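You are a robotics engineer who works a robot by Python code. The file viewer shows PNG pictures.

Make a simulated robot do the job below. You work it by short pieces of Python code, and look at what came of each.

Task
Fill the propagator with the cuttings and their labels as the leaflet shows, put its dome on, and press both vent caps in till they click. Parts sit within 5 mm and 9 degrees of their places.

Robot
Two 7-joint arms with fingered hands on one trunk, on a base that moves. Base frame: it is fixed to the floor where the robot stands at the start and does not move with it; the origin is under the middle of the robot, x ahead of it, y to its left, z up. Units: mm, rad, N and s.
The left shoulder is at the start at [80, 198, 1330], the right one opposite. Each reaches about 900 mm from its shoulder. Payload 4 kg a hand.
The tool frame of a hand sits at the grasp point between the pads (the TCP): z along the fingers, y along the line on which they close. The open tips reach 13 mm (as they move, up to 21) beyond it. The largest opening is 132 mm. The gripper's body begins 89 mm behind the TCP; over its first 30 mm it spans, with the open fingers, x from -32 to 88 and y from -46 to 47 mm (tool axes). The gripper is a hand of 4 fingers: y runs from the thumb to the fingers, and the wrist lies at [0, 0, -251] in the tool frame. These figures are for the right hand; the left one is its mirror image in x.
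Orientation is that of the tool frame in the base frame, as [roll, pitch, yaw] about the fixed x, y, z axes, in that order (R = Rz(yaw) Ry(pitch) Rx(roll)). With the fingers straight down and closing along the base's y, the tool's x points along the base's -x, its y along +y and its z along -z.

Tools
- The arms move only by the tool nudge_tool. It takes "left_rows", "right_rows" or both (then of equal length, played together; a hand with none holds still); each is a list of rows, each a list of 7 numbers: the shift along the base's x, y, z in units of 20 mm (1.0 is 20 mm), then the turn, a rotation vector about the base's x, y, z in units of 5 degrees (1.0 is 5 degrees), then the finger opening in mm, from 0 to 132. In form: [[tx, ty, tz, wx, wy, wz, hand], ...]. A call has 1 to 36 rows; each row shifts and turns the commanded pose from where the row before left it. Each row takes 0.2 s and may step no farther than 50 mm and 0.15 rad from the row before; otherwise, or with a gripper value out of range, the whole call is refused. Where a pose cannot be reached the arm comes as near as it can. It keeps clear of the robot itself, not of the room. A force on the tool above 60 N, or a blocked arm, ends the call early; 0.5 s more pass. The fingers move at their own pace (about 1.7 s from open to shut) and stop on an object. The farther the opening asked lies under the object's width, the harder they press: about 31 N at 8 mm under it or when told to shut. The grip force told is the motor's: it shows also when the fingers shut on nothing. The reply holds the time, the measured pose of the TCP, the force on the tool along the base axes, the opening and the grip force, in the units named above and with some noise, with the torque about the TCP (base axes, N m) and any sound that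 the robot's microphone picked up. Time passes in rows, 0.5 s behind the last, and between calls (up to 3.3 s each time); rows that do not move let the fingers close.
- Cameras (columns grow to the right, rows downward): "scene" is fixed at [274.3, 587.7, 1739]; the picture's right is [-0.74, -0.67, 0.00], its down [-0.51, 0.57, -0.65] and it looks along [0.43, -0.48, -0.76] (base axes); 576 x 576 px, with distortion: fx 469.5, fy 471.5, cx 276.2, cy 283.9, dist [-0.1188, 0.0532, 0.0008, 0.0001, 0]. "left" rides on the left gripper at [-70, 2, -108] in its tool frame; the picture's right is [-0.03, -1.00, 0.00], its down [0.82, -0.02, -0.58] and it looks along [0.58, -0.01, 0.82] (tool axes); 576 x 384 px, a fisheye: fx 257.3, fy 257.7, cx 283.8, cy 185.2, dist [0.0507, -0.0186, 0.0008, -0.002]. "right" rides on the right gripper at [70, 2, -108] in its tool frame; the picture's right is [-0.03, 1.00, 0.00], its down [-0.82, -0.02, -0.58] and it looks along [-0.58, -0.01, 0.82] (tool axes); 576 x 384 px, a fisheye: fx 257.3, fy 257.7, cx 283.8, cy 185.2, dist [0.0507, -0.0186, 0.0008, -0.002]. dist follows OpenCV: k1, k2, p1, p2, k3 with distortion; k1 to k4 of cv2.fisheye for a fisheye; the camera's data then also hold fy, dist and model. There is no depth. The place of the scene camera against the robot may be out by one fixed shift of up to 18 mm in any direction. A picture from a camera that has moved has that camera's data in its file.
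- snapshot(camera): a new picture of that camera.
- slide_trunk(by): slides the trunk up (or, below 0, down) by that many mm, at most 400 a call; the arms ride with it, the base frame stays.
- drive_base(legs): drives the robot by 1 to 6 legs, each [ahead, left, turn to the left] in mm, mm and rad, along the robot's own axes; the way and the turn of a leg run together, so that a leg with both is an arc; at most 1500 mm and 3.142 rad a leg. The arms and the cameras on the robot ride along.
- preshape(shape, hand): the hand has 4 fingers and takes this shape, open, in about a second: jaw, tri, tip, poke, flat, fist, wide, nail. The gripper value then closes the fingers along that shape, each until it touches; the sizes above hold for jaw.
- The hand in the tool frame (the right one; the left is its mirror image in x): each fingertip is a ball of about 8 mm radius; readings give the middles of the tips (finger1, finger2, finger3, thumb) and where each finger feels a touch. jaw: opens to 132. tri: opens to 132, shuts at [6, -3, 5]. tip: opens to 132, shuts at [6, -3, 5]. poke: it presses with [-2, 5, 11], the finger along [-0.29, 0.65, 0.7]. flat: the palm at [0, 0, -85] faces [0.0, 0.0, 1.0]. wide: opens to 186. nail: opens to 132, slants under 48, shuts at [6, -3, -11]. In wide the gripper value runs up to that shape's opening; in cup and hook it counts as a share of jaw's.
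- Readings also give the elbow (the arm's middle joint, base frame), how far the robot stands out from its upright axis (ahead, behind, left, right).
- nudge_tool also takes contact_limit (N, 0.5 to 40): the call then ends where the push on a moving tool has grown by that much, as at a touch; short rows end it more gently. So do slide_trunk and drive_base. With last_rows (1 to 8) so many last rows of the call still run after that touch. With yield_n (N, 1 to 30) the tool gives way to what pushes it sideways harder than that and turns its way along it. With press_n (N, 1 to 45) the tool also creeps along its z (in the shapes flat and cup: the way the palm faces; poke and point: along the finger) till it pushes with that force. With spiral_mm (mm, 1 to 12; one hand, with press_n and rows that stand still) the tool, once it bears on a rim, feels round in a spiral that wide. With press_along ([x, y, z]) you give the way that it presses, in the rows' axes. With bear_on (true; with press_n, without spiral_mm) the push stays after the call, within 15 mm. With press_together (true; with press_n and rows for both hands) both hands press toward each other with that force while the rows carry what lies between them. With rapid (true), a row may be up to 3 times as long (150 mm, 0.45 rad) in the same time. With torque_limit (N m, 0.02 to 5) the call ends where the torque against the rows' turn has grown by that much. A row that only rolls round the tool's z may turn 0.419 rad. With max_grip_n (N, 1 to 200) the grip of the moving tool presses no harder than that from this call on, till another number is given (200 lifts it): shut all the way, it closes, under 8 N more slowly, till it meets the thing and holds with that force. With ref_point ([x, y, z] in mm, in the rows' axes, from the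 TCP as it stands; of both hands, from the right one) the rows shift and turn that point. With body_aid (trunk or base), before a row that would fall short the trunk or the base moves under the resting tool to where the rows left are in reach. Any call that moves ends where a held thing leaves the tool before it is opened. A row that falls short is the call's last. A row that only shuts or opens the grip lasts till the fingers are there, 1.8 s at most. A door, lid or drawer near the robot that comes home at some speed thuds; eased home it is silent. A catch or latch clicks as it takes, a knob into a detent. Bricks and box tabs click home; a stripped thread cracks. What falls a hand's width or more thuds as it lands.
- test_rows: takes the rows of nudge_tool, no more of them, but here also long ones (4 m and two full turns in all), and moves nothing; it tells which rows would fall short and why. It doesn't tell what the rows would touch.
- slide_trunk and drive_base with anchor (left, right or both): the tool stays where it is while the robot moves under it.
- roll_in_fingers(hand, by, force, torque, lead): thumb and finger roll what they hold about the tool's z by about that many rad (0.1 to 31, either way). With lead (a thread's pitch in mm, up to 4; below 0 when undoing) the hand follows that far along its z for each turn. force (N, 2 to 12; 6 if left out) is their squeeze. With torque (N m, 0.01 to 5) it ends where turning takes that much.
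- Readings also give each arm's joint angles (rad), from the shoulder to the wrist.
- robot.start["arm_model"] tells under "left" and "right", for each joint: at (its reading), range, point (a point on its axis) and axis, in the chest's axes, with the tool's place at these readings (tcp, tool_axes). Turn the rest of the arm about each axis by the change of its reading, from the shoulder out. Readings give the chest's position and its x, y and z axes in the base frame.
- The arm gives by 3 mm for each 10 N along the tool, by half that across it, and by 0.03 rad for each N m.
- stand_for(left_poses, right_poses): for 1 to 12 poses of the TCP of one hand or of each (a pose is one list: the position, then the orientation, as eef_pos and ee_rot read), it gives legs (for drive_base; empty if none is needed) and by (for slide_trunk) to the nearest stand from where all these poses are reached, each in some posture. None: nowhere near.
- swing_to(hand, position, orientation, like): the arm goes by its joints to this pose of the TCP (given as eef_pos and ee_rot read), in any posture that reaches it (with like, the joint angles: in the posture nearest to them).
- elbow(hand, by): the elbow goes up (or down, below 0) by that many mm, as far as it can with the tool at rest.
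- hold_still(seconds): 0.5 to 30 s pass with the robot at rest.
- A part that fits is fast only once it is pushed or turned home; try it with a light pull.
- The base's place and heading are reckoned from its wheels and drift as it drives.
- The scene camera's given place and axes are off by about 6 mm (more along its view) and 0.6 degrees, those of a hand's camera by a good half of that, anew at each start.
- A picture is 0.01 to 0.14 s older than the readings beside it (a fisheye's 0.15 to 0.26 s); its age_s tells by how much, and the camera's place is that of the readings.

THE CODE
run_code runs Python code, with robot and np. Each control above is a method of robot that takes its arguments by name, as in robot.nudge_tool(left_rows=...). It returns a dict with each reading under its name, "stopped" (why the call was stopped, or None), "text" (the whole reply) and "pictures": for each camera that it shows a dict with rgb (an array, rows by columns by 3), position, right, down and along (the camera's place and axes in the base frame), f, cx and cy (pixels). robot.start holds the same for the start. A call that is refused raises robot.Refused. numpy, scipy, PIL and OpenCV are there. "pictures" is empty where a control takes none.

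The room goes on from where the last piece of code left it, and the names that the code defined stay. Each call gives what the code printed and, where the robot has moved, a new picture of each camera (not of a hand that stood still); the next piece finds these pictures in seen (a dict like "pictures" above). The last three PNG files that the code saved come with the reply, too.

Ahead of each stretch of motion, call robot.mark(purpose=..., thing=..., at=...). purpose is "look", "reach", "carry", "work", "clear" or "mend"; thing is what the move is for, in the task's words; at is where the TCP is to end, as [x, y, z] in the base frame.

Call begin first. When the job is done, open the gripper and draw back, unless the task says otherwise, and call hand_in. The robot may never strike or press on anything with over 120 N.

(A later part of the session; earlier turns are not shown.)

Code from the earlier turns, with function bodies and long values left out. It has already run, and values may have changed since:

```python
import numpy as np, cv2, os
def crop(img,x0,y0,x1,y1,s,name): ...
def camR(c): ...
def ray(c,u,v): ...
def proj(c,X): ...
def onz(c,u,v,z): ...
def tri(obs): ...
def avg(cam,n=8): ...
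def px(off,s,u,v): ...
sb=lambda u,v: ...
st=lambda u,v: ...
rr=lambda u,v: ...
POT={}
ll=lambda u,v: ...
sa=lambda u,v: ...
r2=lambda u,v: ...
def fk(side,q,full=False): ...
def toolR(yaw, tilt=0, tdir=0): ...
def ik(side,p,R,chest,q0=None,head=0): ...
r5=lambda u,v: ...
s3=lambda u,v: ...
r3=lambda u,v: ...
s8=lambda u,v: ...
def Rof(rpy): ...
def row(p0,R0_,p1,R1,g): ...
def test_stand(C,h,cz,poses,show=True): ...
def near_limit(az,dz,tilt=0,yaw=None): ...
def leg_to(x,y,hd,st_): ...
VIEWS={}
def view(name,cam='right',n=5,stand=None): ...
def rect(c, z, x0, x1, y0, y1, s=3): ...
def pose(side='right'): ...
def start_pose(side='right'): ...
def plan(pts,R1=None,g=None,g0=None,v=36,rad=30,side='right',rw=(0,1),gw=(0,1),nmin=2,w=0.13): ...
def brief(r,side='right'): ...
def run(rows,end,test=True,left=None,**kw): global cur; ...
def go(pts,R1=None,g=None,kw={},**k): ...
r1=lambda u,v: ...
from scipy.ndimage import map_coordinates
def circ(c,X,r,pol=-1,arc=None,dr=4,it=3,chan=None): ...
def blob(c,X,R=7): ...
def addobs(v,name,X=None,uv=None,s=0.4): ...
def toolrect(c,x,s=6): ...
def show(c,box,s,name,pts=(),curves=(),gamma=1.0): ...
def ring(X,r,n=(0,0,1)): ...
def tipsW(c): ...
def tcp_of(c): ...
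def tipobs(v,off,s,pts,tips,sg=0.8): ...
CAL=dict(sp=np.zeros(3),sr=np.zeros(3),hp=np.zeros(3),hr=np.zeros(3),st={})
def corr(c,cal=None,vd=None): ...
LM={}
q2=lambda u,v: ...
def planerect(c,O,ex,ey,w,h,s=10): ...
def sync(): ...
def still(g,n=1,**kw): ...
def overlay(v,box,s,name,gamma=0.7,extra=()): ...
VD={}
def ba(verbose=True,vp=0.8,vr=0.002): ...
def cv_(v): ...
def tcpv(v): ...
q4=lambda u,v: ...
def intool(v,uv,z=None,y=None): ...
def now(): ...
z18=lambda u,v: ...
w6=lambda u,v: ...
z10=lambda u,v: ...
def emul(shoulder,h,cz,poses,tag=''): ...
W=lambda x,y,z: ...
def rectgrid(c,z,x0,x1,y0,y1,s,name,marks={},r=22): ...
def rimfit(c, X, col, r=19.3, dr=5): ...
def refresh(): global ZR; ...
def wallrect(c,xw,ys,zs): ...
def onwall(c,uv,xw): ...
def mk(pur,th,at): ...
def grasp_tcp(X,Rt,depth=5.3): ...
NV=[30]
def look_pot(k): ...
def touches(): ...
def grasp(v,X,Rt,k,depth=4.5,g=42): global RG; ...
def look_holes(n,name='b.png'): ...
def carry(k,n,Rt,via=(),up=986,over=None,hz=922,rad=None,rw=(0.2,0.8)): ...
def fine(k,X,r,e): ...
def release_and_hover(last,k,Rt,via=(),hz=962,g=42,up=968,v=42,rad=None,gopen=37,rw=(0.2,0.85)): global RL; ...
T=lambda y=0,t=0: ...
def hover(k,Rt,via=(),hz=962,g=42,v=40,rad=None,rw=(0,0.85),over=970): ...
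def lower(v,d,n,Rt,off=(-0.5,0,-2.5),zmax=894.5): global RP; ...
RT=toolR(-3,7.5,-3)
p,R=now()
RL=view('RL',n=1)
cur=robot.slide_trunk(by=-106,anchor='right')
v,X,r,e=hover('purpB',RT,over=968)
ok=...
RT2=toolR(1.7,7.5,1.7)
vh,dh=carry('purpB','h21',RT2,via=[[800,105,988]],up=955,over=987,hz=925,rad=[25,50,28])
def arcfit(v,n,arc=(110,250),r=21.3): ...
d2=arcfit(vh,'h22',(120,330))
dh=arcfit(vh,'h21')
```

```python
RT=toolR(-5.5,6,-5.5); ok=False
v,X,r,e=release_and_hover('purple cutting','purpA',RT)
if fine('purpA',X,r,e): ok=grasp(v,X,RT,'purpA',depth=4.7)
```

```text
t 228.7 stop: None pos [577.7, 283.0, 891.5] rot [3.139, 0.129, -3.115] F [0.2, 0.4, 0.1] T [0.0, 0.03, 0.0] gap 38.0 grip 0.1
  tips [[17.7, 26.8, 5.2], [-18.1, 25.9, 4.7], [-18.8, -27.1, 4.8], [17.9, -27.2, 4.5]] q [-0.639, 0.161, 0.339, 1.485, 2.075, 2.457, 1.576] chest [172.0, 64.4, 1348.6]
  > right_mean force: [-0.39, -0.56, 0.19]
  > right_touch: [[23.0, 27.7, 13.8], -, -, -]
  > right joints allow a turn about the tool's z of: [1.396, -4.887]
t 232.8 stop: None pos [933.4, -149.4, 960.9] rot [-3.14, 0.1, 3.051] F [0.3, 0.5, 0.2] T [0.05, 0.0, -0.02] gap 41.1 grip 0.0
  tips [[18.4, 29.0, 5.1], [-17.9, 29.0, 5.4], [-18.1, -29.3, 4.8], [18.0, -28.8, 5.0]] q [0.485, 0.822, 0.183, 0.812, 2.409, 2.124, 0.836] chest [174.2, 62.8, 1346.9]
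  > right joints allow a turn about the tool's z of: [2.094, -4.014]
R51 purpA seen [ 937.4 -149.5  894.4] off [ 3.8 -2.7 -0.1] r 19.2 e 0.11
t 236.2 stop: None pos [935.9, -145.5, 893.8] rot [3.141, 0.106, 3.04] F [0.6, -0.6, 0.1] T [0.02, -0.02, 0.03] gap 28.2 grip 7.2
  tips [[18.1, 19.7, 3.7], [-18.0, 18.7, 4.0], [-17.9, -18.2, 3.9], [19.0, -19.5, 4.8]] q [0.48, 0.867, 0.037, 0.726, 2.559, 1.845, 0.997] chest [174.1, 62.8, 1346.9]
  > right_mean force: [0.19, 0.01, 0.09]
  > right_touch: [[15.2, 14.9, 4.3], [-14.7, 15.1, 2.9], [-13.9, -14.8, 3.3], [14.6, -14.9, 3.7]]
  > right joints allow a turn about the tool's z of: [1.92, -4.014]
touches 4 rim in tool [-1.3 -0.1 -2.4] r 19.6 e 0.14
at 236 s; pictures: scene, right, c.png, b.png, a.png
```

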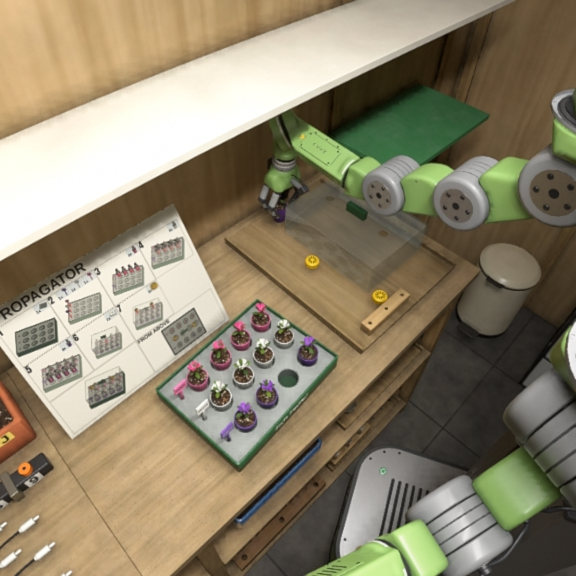

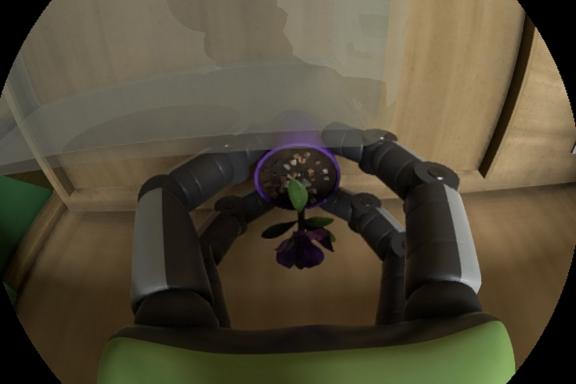

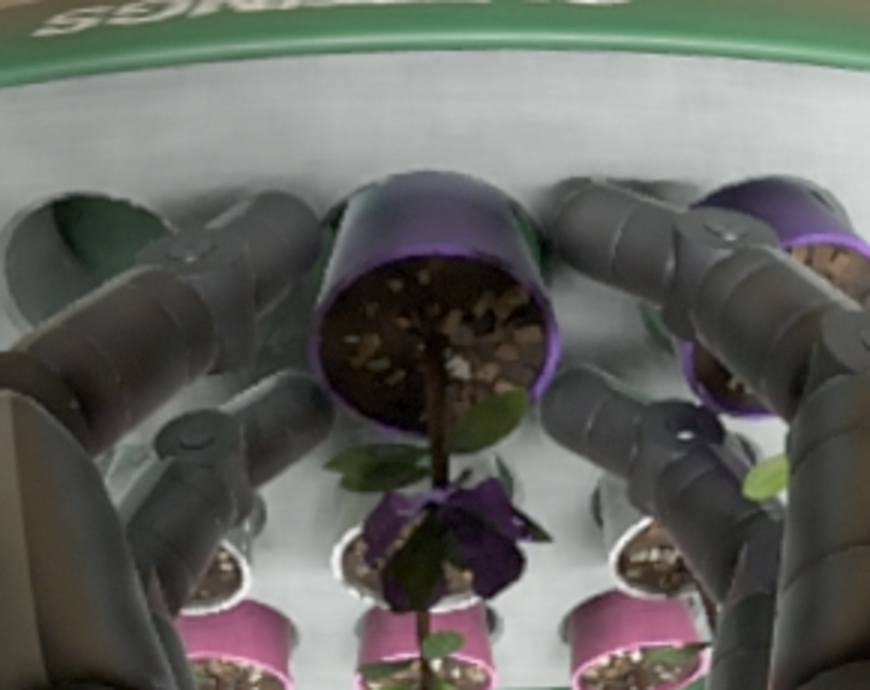

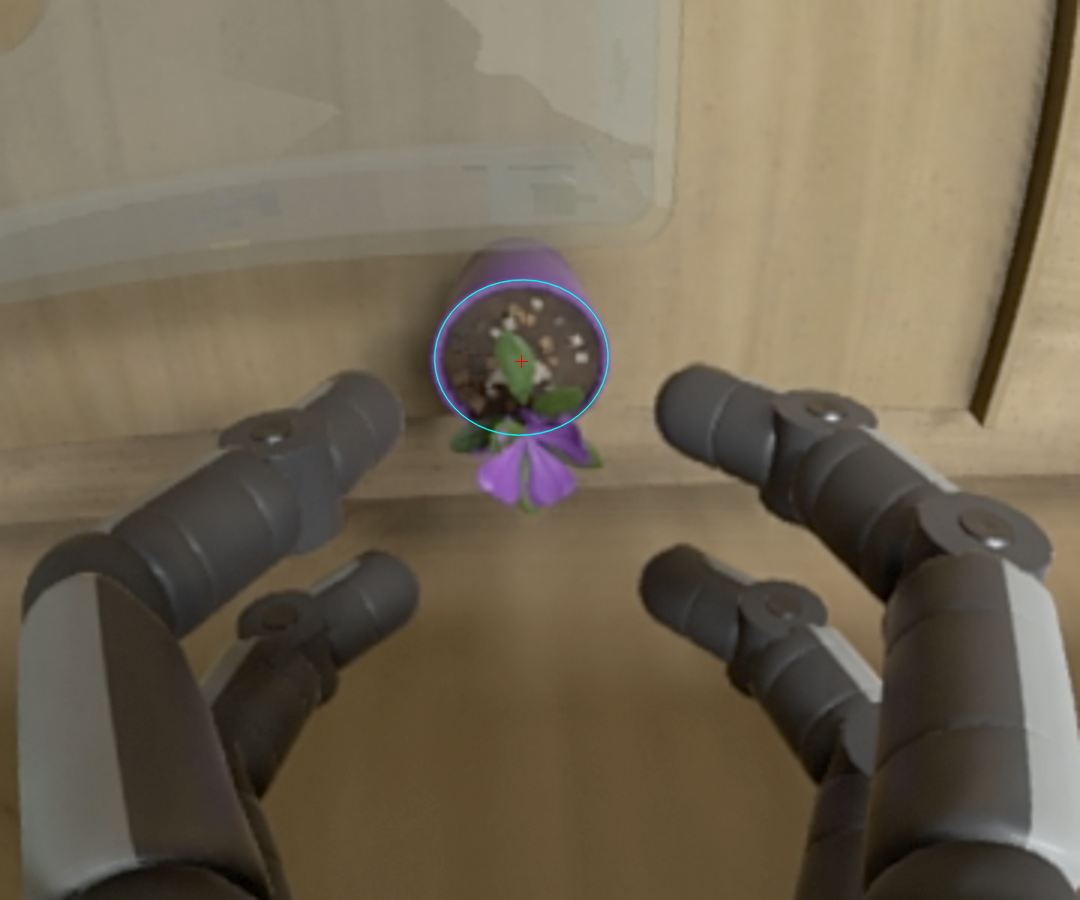

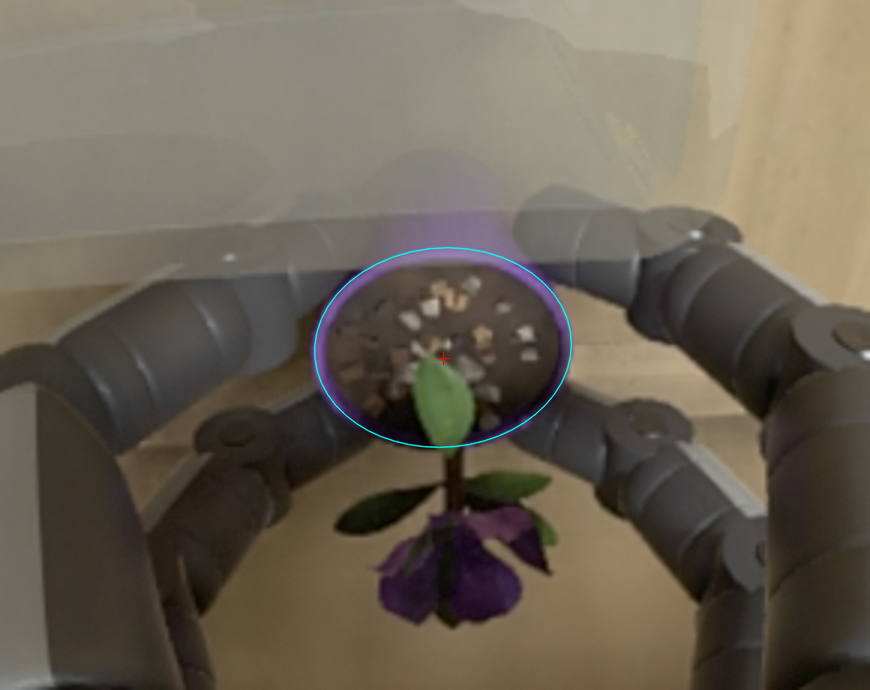

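```python
assert ok
RT2=toolR(1.7,6,1.7)
def look_holes(n,name='b.png'):
    NV[0]+=1; v='R%d'%NV[0]; view(v,n=3); return v,arcfit(v,n)
vh,dh=carry('purpA','h22',RT2,up=986,over=986,hz=924,rad=[14,28])
if np.linalg.norm(dh)<4.5: lower(vh,dh,'h22',RT2,off=(-0.3,-0.1,-4))
```

```text
t 241.1 stop: None pos [579.2, 218.6, 924.9] rot [-3.14, 0.107, -3.112] F [0.5, 0.4, 0.5] T [-0.01, 0.01, -0.04] gap 27.9 grip 6.6
  tips [[18.1, 19.7, 3.7], [-17.6, 18.1, 4.0], [-17.8, -18.3, 4.3], [18.5, -18.4, 4.9]] q [-0.536, -0.117, 0.677, 1.518, 1.911, 2.686, 1.288] chest [173.3, 63.3, 1348.2]
  > right_touch: [[15.0, 14.5, 3.4], [-14.2, 15.2, 3.2], [-13.8, -13.9, 3.0], [15.0, -14.5, 4.3]]
  > right joints allow a turn about the tool's z of: [1.745, -4.712]
h22 (np.float64(1559.2347088008614), array([0.2, 0.2, 0. ]))
t 243.5 stop: stopped in row 7 (right hand): the force on the tool changed by as much as was asked; the commanded pose now lies on the row's line, as far along as the tool got pos [579.1, 218.3, 889.3] rot [-3.14, 0.105, -3.112] F [-1.3, -0.4, 0.8] T [0.01, -0.04, 0.01] gap 27.8 grip 8.0
  tips [[18.1, 19.7, 3.7], [-17.6, 18.1, 4.0], [-17.8, -18.3, 4.3], [18.7, -19.8, 4.2]] q [-0.536, -0.065, 0.51, 1.562, 2.053, 2.52, 1.431] chest [173.5, 63.2, 1348.2]
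  > right_touch: [[15.8, 14.7, 3.7], [-13.6, 13.5, 3.4], [-14.3, -14.4, 3.1], [16.6, -15.1, 4.7]]
  > right joints allow a turn about the tool's z of: [1.571, -4.712]
  > stopped in row 7 (right hand): the force on the tool changed by as much as was asked; the commanded pose now lies on the row's line, as far along as the tool got
seated 889.3
at 244 s; pictures: scene, right, b.png, c.png
```

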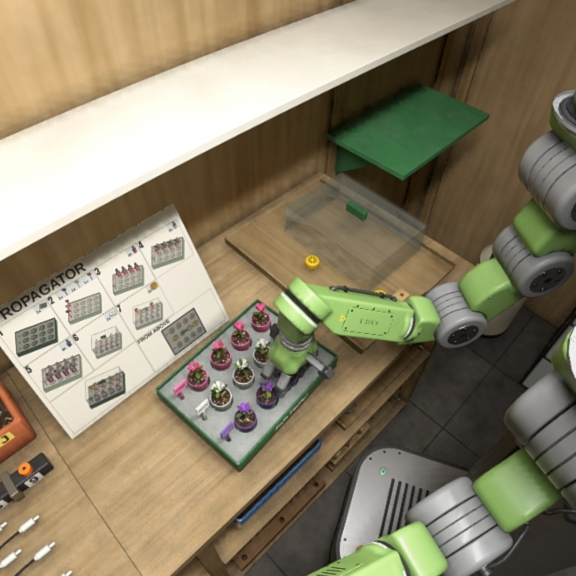

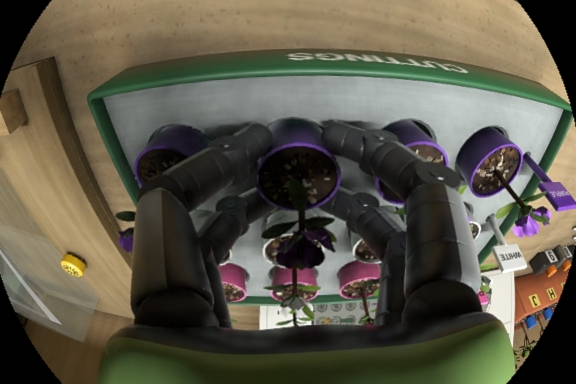

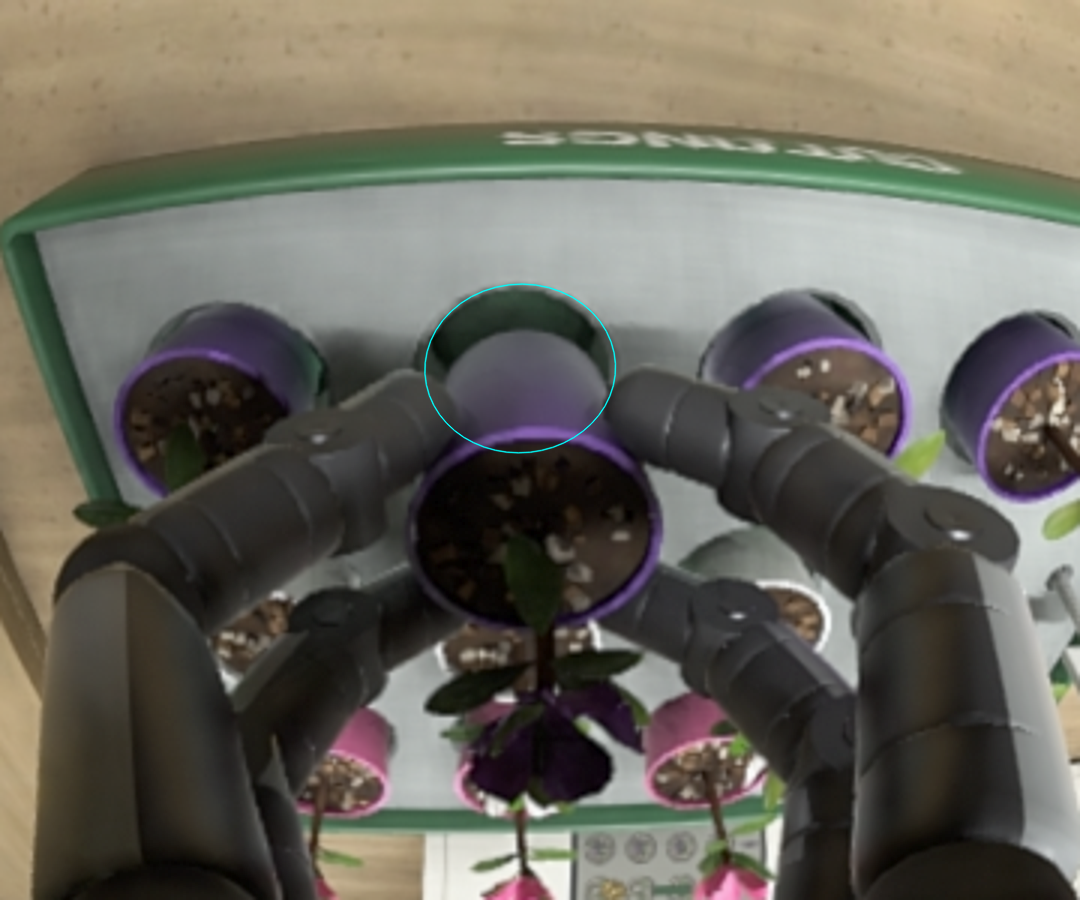

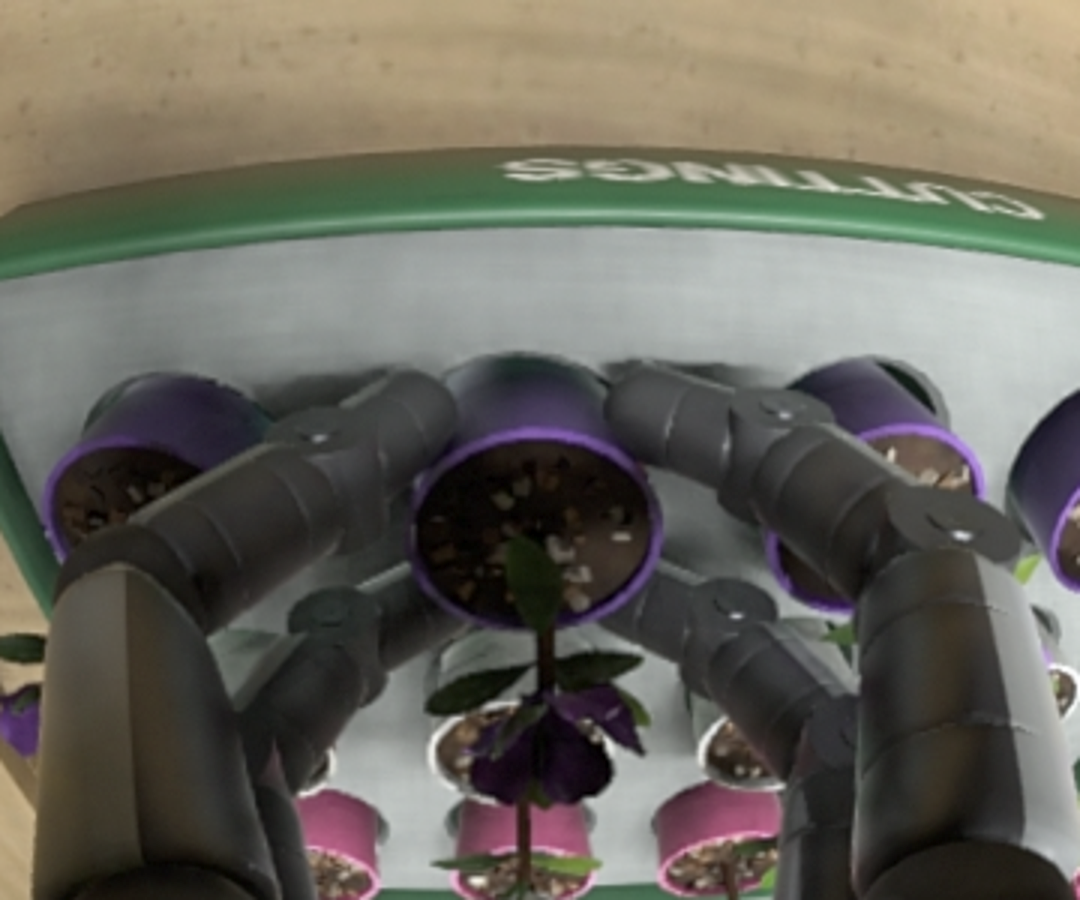

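```python
import inspect
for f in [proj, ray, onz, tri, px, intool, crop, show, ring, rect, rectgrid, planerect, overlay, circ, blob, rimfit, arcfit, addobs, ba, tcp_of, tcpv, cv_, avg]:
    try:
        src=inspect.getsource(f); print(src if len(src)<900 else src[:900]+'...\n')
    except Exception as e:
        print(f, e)
s=view('S53','scene',7)
from PIL import Image
Image.fromarray(np.clip(s['rgb'],0,255).astype(np.uint8)).resize((1152,1152),Image.LANCZOS).save('s53.png')
print(CAL)
```

```text
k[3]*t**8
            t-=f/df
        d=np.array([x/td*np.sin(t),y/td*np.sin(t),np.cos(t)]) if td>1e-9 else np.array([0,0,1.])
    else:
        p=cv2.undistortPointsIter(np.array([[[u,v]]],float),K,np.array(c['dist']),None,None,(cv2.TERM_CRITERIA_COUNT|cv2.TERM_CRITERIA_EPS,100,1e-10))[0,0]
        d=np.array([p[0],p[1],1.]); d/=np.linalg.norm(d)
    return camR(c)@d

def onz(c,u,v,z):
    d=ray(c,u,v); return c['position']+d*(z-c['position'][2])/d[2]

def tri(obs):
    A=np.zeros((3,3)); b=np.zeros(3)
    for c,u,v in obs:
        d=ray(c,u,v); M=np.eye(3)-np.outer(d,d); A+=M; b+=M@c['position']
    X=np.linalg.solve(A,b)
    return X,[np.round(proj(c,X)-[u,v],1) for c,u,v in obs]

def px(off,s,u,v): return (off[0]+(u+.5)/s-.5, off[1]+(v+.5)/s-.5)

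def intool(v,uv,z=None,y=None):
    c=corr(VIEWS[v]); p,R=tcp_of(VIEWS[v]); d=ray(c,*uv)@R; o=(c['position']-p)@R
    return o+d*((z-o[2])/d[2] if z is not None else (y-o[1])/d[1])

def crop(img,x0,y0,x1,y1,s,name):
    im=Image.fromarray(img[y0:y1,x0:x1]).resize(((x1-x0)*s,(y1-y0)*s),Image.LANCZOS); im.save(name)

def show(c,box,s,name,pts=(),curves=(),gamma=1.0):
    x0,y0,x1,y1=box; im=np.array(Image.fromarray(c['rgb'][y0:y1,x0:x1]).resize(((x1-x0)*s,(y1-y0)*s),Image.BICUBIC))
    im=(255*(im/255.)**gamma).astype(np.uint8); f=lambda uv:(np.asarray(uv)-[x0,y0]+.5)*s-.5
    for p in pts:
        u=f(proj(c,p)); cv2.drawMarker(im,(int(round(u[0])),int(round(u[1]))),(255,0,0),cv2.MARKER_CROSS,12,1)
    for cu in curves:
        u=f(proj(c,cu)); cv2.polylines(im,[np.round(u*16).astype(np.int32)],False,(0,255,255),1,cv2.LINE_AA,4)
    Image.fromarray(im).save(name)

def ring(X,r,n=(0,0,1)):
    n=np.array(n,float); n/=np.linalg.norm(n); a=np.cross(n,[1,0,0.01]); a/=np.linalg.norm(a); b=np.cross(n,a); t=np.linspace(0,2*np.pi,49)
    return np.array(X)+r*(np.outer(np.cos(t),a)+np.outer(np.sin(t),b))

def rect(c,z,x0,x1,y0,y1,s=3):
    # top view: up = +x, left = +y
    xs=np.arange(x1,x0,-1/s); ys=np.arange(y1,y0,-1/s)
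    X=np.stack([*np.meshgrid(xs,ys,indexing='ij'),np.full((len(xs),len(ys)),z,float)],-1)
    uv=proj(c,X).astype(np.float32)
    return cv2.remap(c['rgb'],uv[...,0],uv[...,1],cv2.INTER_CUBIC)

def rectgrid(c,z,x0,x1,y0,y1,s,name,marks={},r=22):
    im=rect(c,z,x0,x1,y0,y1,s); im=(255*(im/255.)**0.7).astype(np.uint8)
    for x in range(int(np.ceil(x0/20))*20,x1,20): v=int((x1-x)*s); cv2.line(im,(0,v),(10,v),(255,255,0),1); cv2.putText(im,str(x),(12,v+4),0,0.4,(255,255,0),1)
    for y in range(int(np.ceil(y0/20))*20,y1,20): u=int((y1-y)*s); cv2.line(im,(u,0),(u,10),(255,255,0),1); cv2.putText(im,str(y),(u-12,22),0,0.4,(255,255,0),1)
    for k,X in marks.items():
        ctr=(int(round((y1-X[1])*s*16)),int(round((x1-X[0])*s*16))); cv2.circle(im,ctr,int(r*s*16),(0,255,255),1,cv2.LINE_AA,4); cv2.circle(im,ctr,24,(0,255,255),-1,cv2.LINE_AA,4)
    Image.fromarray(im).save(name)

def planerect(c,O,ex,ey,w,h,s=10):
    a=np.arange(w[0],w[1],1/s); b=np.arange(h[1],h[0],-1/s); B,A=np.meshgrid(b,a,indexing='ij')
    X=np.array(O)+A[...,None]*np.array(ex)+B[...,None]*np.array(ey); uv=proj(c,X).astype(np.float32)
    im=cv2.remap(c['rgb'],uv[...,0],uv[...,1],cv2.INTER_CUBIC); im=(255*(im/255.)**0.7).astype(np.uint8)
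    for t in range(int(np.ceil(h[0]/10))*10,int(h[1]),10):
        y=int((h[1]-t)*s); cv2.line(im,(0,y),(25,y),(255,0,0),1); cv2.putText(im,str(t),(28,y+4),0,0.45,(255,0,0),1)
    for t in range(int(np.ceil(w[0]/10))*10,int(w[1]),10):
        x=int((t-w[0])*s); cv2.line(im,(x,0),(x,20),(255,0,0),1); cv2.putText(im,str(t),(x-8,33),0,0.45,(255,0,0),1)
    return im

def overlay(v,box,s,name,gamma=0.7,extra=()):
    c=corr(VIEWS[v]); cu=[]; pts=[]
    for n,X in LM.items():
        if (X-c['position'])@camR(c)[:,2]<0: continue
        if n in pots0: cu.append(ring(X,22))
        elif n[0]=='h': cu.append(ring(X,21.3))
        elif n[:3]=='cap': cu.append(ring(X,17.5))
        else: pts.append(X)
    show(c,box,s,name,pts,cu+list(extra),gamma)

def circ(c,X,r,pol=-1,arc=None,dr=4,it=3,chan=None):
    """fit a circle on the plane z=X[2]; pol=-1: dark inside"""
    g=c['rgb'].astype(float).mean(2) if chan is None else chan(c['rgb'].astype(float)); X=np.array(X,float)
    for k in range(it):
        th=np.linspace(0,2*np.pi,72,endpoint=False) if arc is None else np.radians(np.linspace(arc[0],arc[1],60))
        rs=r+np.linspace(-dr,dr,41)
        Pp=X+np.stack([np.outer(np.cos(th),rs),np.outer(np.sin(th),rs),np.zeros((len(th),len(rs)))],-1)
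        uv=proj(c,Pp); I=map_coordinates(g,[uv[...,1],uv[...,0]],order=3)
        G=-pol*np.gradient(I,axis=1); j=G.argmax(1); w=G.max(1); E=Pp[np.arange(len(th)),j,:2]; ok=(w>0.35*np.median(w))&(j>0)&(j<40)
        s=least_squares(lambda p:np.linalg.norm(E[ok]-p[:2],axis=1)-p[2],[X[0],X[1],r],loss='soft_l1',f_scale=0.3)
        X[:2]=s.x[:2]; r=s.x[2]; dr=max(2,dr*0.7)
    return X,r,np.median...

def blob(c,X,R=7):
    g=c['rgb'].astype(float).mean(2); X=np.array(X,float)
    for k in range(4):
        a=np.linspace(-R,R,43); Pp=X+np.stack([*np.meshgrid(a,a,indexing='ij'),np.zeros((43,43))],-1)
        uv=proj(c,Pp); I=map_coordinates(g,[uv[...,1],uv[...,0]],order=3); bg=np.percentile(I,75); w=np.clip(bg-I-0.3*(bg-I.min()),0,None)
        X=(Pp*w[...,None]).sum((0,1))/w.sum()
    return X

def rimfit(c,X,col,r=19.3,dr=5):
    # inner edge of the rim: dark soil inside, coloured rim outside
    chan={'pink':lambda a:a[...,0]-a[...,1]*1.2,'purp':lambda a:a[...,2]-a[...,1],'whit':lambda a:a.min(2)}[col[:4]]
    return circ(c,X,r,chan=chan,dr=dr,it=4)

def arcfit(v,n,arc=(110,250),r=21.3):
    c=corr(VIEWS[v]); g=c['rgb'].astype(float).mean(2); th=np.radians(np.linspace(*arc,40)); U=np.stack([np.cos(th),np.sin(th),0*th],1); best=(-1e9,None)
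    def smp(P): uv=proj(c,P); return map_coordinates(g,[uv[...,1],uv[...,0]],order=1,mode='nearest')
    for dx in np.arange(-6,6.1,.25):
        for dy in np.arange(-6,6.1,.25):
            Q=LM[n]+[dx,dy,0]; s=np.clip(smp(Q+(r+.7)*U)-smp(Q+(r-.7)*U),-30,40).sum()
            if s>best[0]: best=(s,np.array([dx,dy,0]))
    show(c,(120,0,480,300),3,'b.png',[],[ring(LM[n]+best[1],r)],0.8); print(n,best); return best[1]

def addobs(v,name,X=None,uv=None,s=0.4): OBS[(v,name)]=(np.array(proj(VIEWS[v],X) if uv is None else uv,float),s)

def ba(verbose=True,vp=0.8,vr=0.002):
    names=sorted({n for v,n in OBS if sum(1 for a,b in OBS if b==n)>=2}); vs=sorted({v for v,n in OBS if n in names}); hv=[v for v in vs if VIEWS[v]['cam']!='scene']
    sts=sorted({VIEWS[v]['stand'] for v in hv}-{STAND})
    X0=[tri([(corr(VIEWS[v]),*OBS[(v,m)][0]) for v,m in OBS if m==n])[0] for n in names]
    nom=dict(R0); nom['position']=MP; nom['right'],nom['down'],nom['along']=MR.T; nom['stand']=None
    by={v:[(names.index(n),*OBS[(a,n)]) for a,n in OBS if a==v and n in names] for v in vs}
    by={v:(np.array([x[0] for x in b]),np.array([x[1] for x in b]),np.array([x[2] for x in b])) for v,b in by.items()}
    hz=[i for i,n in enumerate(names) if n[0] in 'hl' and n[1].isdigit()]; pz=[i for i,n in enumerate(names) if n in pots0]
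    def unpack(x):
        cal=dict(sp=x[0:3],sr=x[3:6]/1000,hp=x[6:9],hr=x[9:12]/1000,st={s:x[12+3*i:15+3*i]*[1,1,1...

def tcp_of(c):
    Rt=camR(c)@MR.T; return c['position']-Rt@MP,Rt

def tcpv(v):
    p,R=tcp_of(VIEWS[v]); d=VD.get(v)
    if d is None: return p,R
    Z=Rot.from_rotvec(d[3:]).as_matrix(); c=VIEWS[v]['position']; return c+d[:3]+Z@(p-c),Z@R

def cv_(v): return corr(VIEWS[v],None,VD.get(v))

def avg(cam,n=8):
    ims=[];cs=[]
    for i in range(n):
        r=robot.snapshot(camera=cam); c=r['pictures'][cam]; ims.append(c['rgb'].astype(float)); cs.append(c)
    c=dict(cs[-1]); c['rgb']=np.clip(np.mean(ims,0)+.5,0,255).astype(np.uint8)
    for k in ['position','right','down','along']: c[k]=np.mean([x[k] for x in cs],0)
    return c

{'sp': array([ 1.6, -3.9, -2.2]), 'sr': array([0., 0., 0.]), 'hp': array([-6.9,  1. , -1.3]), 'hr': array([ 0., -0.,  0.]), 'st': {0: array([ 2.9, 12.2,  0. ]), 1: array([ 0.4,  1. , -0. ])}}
at 244 s; pictures: s53.png
```

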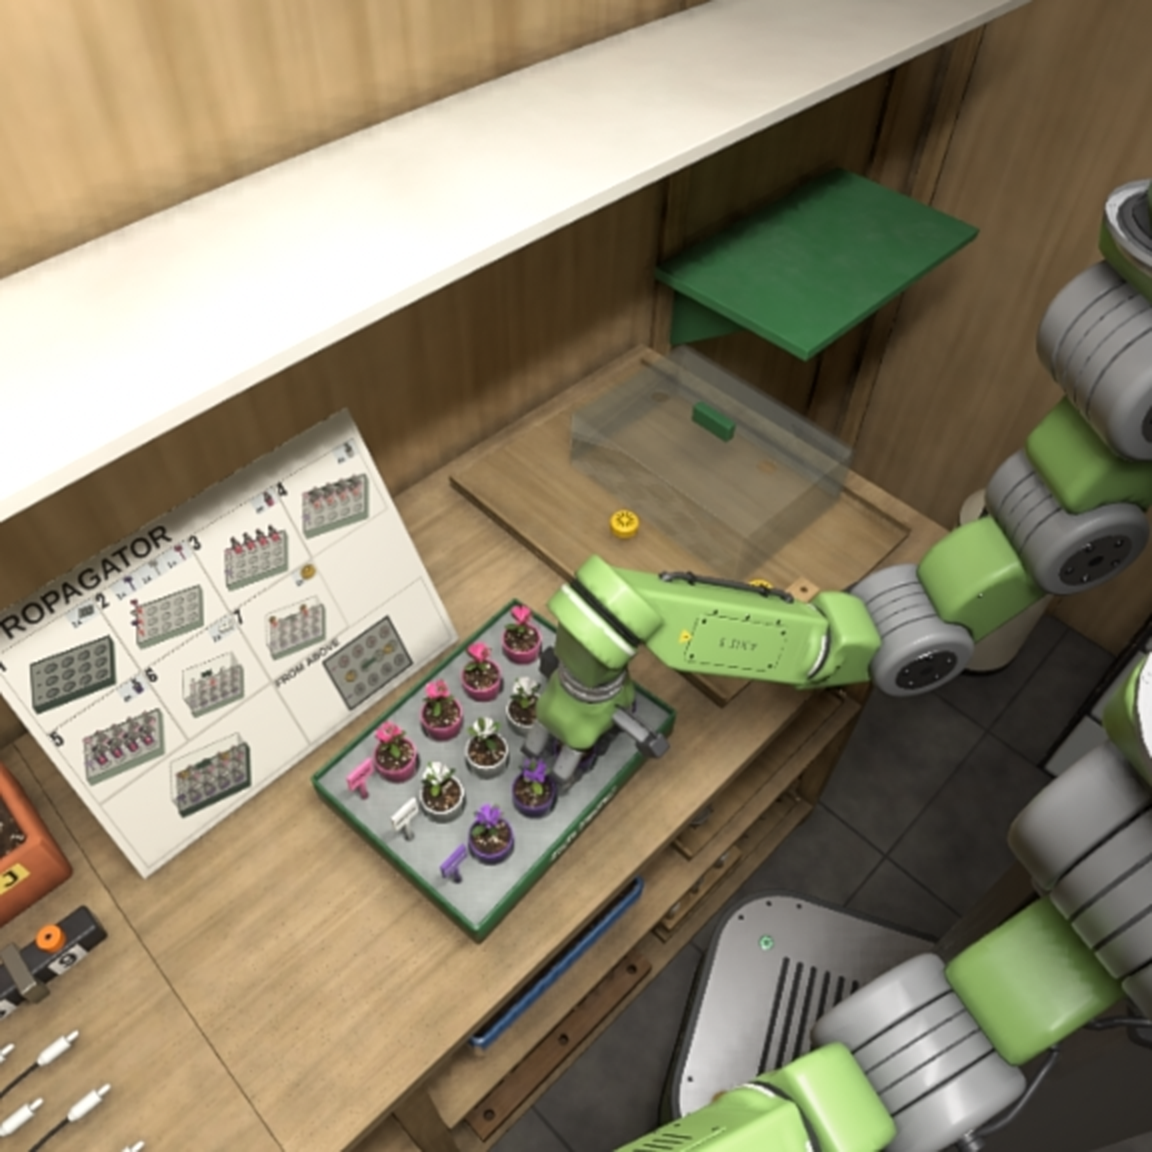

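```python
for v in VIEWS:
    c=VIEWS[v]
    if c['cam']!='scene':
        p,R=tcp_of(c); print(v,c['stand'],np.round(p),np.round(np.degrees(np.arctan2(-R[1,0],-R[0,0]))), v in VD)
print({k:np.round(v,1).tolist() for k,v in LM.items()})
rectgrid(cv_('R20'),881.5,500,790,90,440,3,'a.png')
rectgrid(cv_('R52'),881.5,500,790,90,440,3,'b.png')
rectgrid(cv_('S53'),881.5,500,790,90,440,3,'c.png')
```

```text
R0 0 [ 396. -233.  987.] 0.0 True
R1 1 [467. 254. 986.] 32.0 True
R2 1 [533.  -4. 972.] 86.0 True
R3 1 [536. -14. 926.] 86.0 True
R4 1 [534. -20. 927.] 86.0 False
R5 1 [536.  -1. 929.] 86.0 False
R6 1 [536.  -2. 929.] 86.0 False
R7 1 [578. 415. 954.] 84.0 True
R8 1 [575. 412. 921.] 90.0 False
R9 1 [575. 411. 920.] 89.0 False
R10 1 [532. -58. 951.] 86.0 True
R11 1 [530. -58. 928.] 86.0 False
R12 1 [707. 417. 952.] 91.0 True
R13 1 [705. 413. 921.] 91.0 False
R14 1 [705. 413. 919.] 91.0 False
R15 1 [ 525. -118.  950.] 86.0 True
R16 1 [ 528. -117.  927.] 86.0 False
R17 1 [641. 413. 954.] 91.0 True
R18 1 [641. 413. 920.] 91.0 False
R19 1 [641. 413. 920.] 91.0 False
R20 1 [ 725.  232. 1012.] 96.0 True
R21 2 [878. -69. 971.] 86.0 True
R22 2 [871. -73. 895.] 86.0 False
R23 2 [871. -76. 893.] 86.0 False
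R24 2 [713. 347. 920.] 91.0 True
R25 2 [706. 350. 887.] 91.0 False
RL 2 [578. 283. 892.] 2.0 False
R31 2 [942. -78. 963.] -7.0 True
RG 2 [ 936. -146.  893.] -6.0 False
R32 2 [710. 283. 921.] 2.0 False
RP 2 [581. 219. 890.] 2.0 False
R33 2 [ 939. -225.  961.] -7.0 False
R34 2 [713. 222. 921.] 2.0 False
R35 2 [ 930. -296.  960.] -7.0 False
R36 2 [712. 158. 921.] 2.0 False
R37 2 [872. -12. 961.] 90.0 False
R38 2 [639. 349. 921.] 92.0 False
R39 2 [786. -20. 961.] 90.0 False
R40 2 [644. 284. 922.] 92.0 False
R41 2 [601. -28. 960.] 90.0 False
R42 2 [646. 221. 924.] 92.0 False
R43 2 [ 519. -295.  965.] -10.0 False
R44 2 [645. 157. 923.] 2.0 False
R45 2 [ 534. -231.  962.] -5.0 False
R46 2 [582. 155. 923.] 2.0 False
R47 2 [692. -49. 960.] 85.0 False
R48 2 [574. 346. 925.] 92.0 False
R49 2 [951. -10. 961.] -3.0 False
R50 2 [579. 280. 925.] 2.0 False
R51 2 [ 934. -149.  962.] -5.0 False
R52 2 [580. 219. 923.] 2.0 False
{'blkA': [549.7, 2.2, 871.6], 'capF': [757.9, -74.4, 867.3], 'capN': [564.6, -96.4, 866.9], 'h00': [707.2, 349.6, 870.1], 'h01': [709.2, 285.6, 870.0], 'h02': [711.1, 221.8, 870.2], 'h03': [712.9, 158.2, 870.2], 'h10': [641.2, 347.6, 870.1], 'h11': [643.2, 283.7, 870.2], 'h12': [645.0, 220.0, 870.2], 'h13': [647.0, 156.2, 870.2], 'h20': [575.2, 345.7, 870.1], 'h21': [577.2, 281.8, 870.2], 'h22': [579.2, 217.9, 870.1], 'h23': [581.1, 154.1, 870.1], 'l0': [705.6, 397.4, 870.4], 'l1': [639.9, 395.5, 870.4], 'l2': [573.8, 393.5, 870.2], 'lbK': [529.9, -71.0, 871.7], 'lbP': [534.2, -11.2, 871.7], 'lbW': [524.6, -129.0, 872.2], 'lbWt': [524.9, -148.6, 930.4], 'pinkA': [929.7, -292.5, 894.4], 'pinkB': [936.9, -221.8, 894.4], 'pinkC': [941.6, -76.7, 894.3], 'pinkD': [871.3, -73.9, 894.5], 'purpA': [933.6, -146.8, 894.4], 'purpB': [952.4, -10.0, 894.3], 'purpC': [689.9, -49.0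, 894.0], 'purpD': [534.9, -227.0, 894.3], 'trayNR': [532.2, 111.2, 881.5], 'whiteA': [872.6, -9.8, 894.4], 'whiteB': [786.0, -18.8, 894.5], 'whiteC': [599.3, -25.3, 894.6], 'whiteD': [518.2, -295.3, 894.4]}
at 244 s; pictures: a.png, b.png, c.png
```

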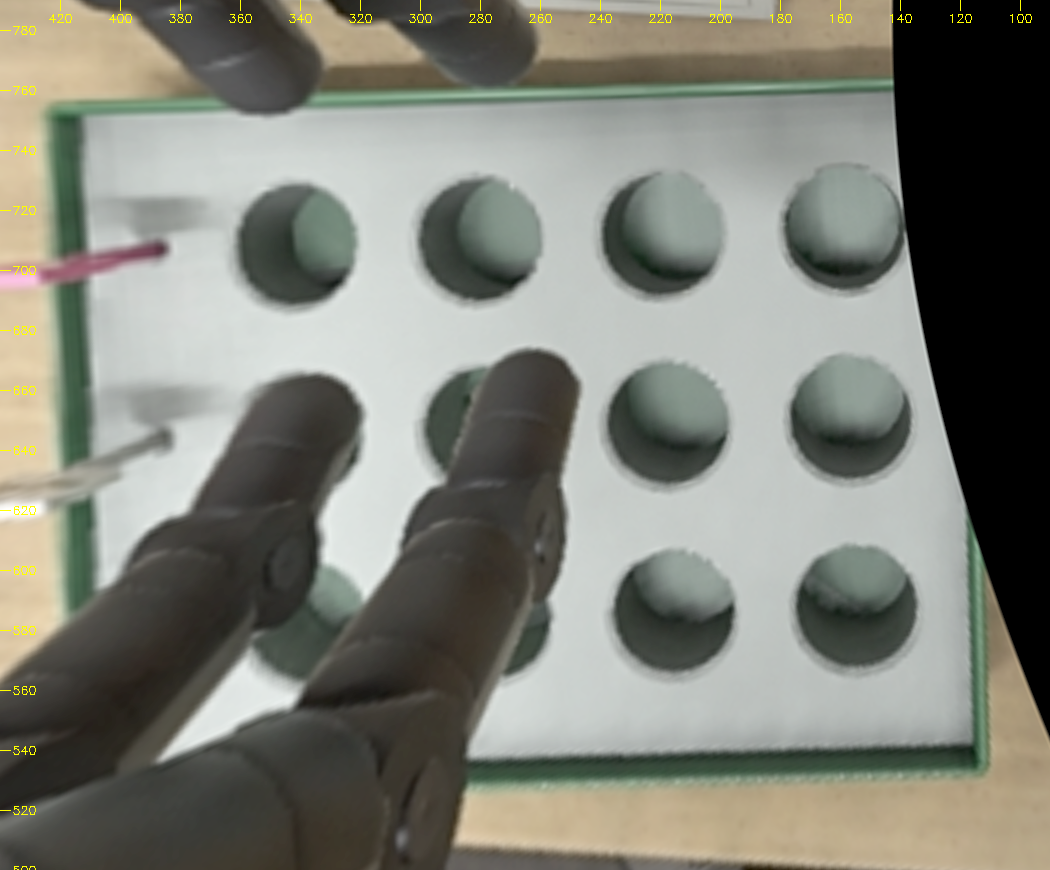

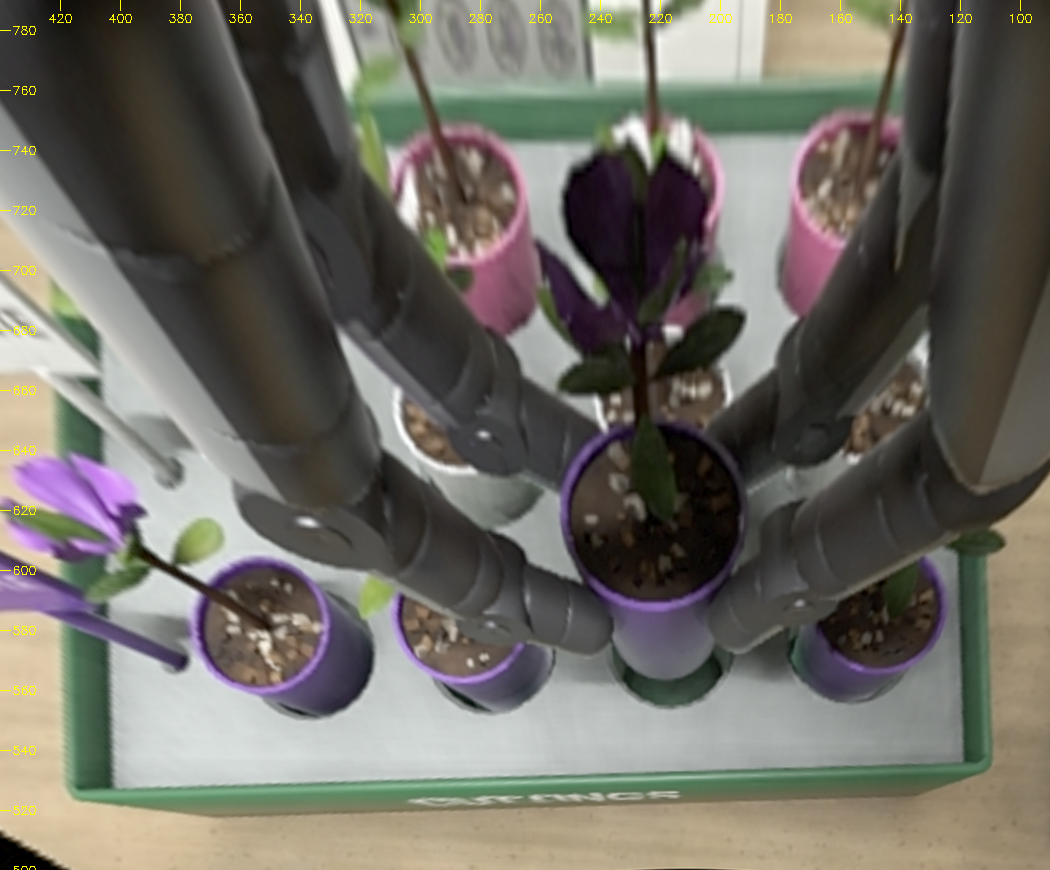

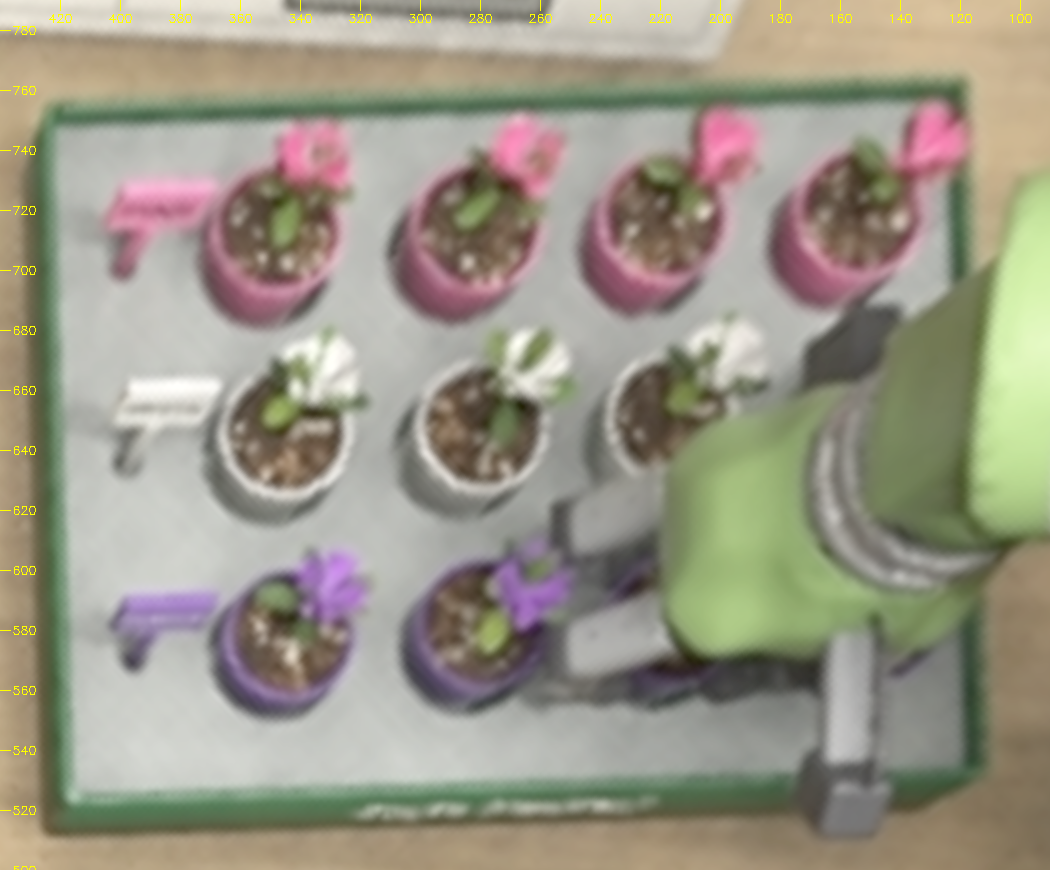

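```python
def box3(cx,cy,az,L,W,z0,z1):
    a=np.radians(az); ex=np.array([np.cos(a),np.sin(a),0]); ey=np.array([-np.sin(a),np.cos(a),0]); C=np.array([cx,cy,0.])
    cs=[C+sx*L/2*ex+sy*W/2*ey for sx,sy in [(1,1),(1,-1),(-1,-1),(-1,1)]]
    out=[]
    for i in range(4):
        A,B=cs[i],cs[(i+1)%4]
        for z in (z0,z1): out.append(np.linspace(A+[0,0,z],B+[0,0,z],20))
        out.append(np.linspace(A+[0,0,z0],A+[0,0,z1],10))
    return out
def front(c,cu,lim=0.25):
    o=[]
    for q in cu:
        d=q-c['position']; k=(d@camR(c)[:,2])/np.linalg.norm(d,axis=1)>lim
        if k.sum()>1:o.append(q[k])
    return o
dm=box3(735,-217,-5.2,294,219,854,939)+box3(736,-218,-5.2,60,15,939,958)
def tile(vs,name,cu=(),s=1,gamma=0.75,cols=2):
    ims=[]
    for v in vs:
        c=cv_(v); show(c,(0,0,576,384),s,'t.png',[],front(c,cu),gamma); im=np.array(Image.open('t.png')); cv2.putText(im,v,(5,20),0,0.7,(255,255,0),2); ims.append(im)
    while len(ims)%cols: ims.append(ims[0]*0)
    Image.fromarray(np.vstack([np.hstack(ims[i:i+cols]) for i in range(0,len(ims),cols)])).save(name)
tile(['R0','R43','R45','R47','R41','R39'],'a.png',())
tile(['R0','R43','R45','R47','R41','R39'],'b.png',dm)
show(cv_('S53'),(270,160,440,310),7,'c.png',[],[],0.8)
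```

```text
at 244 s; pictures: t.png, b.png, c.png
```

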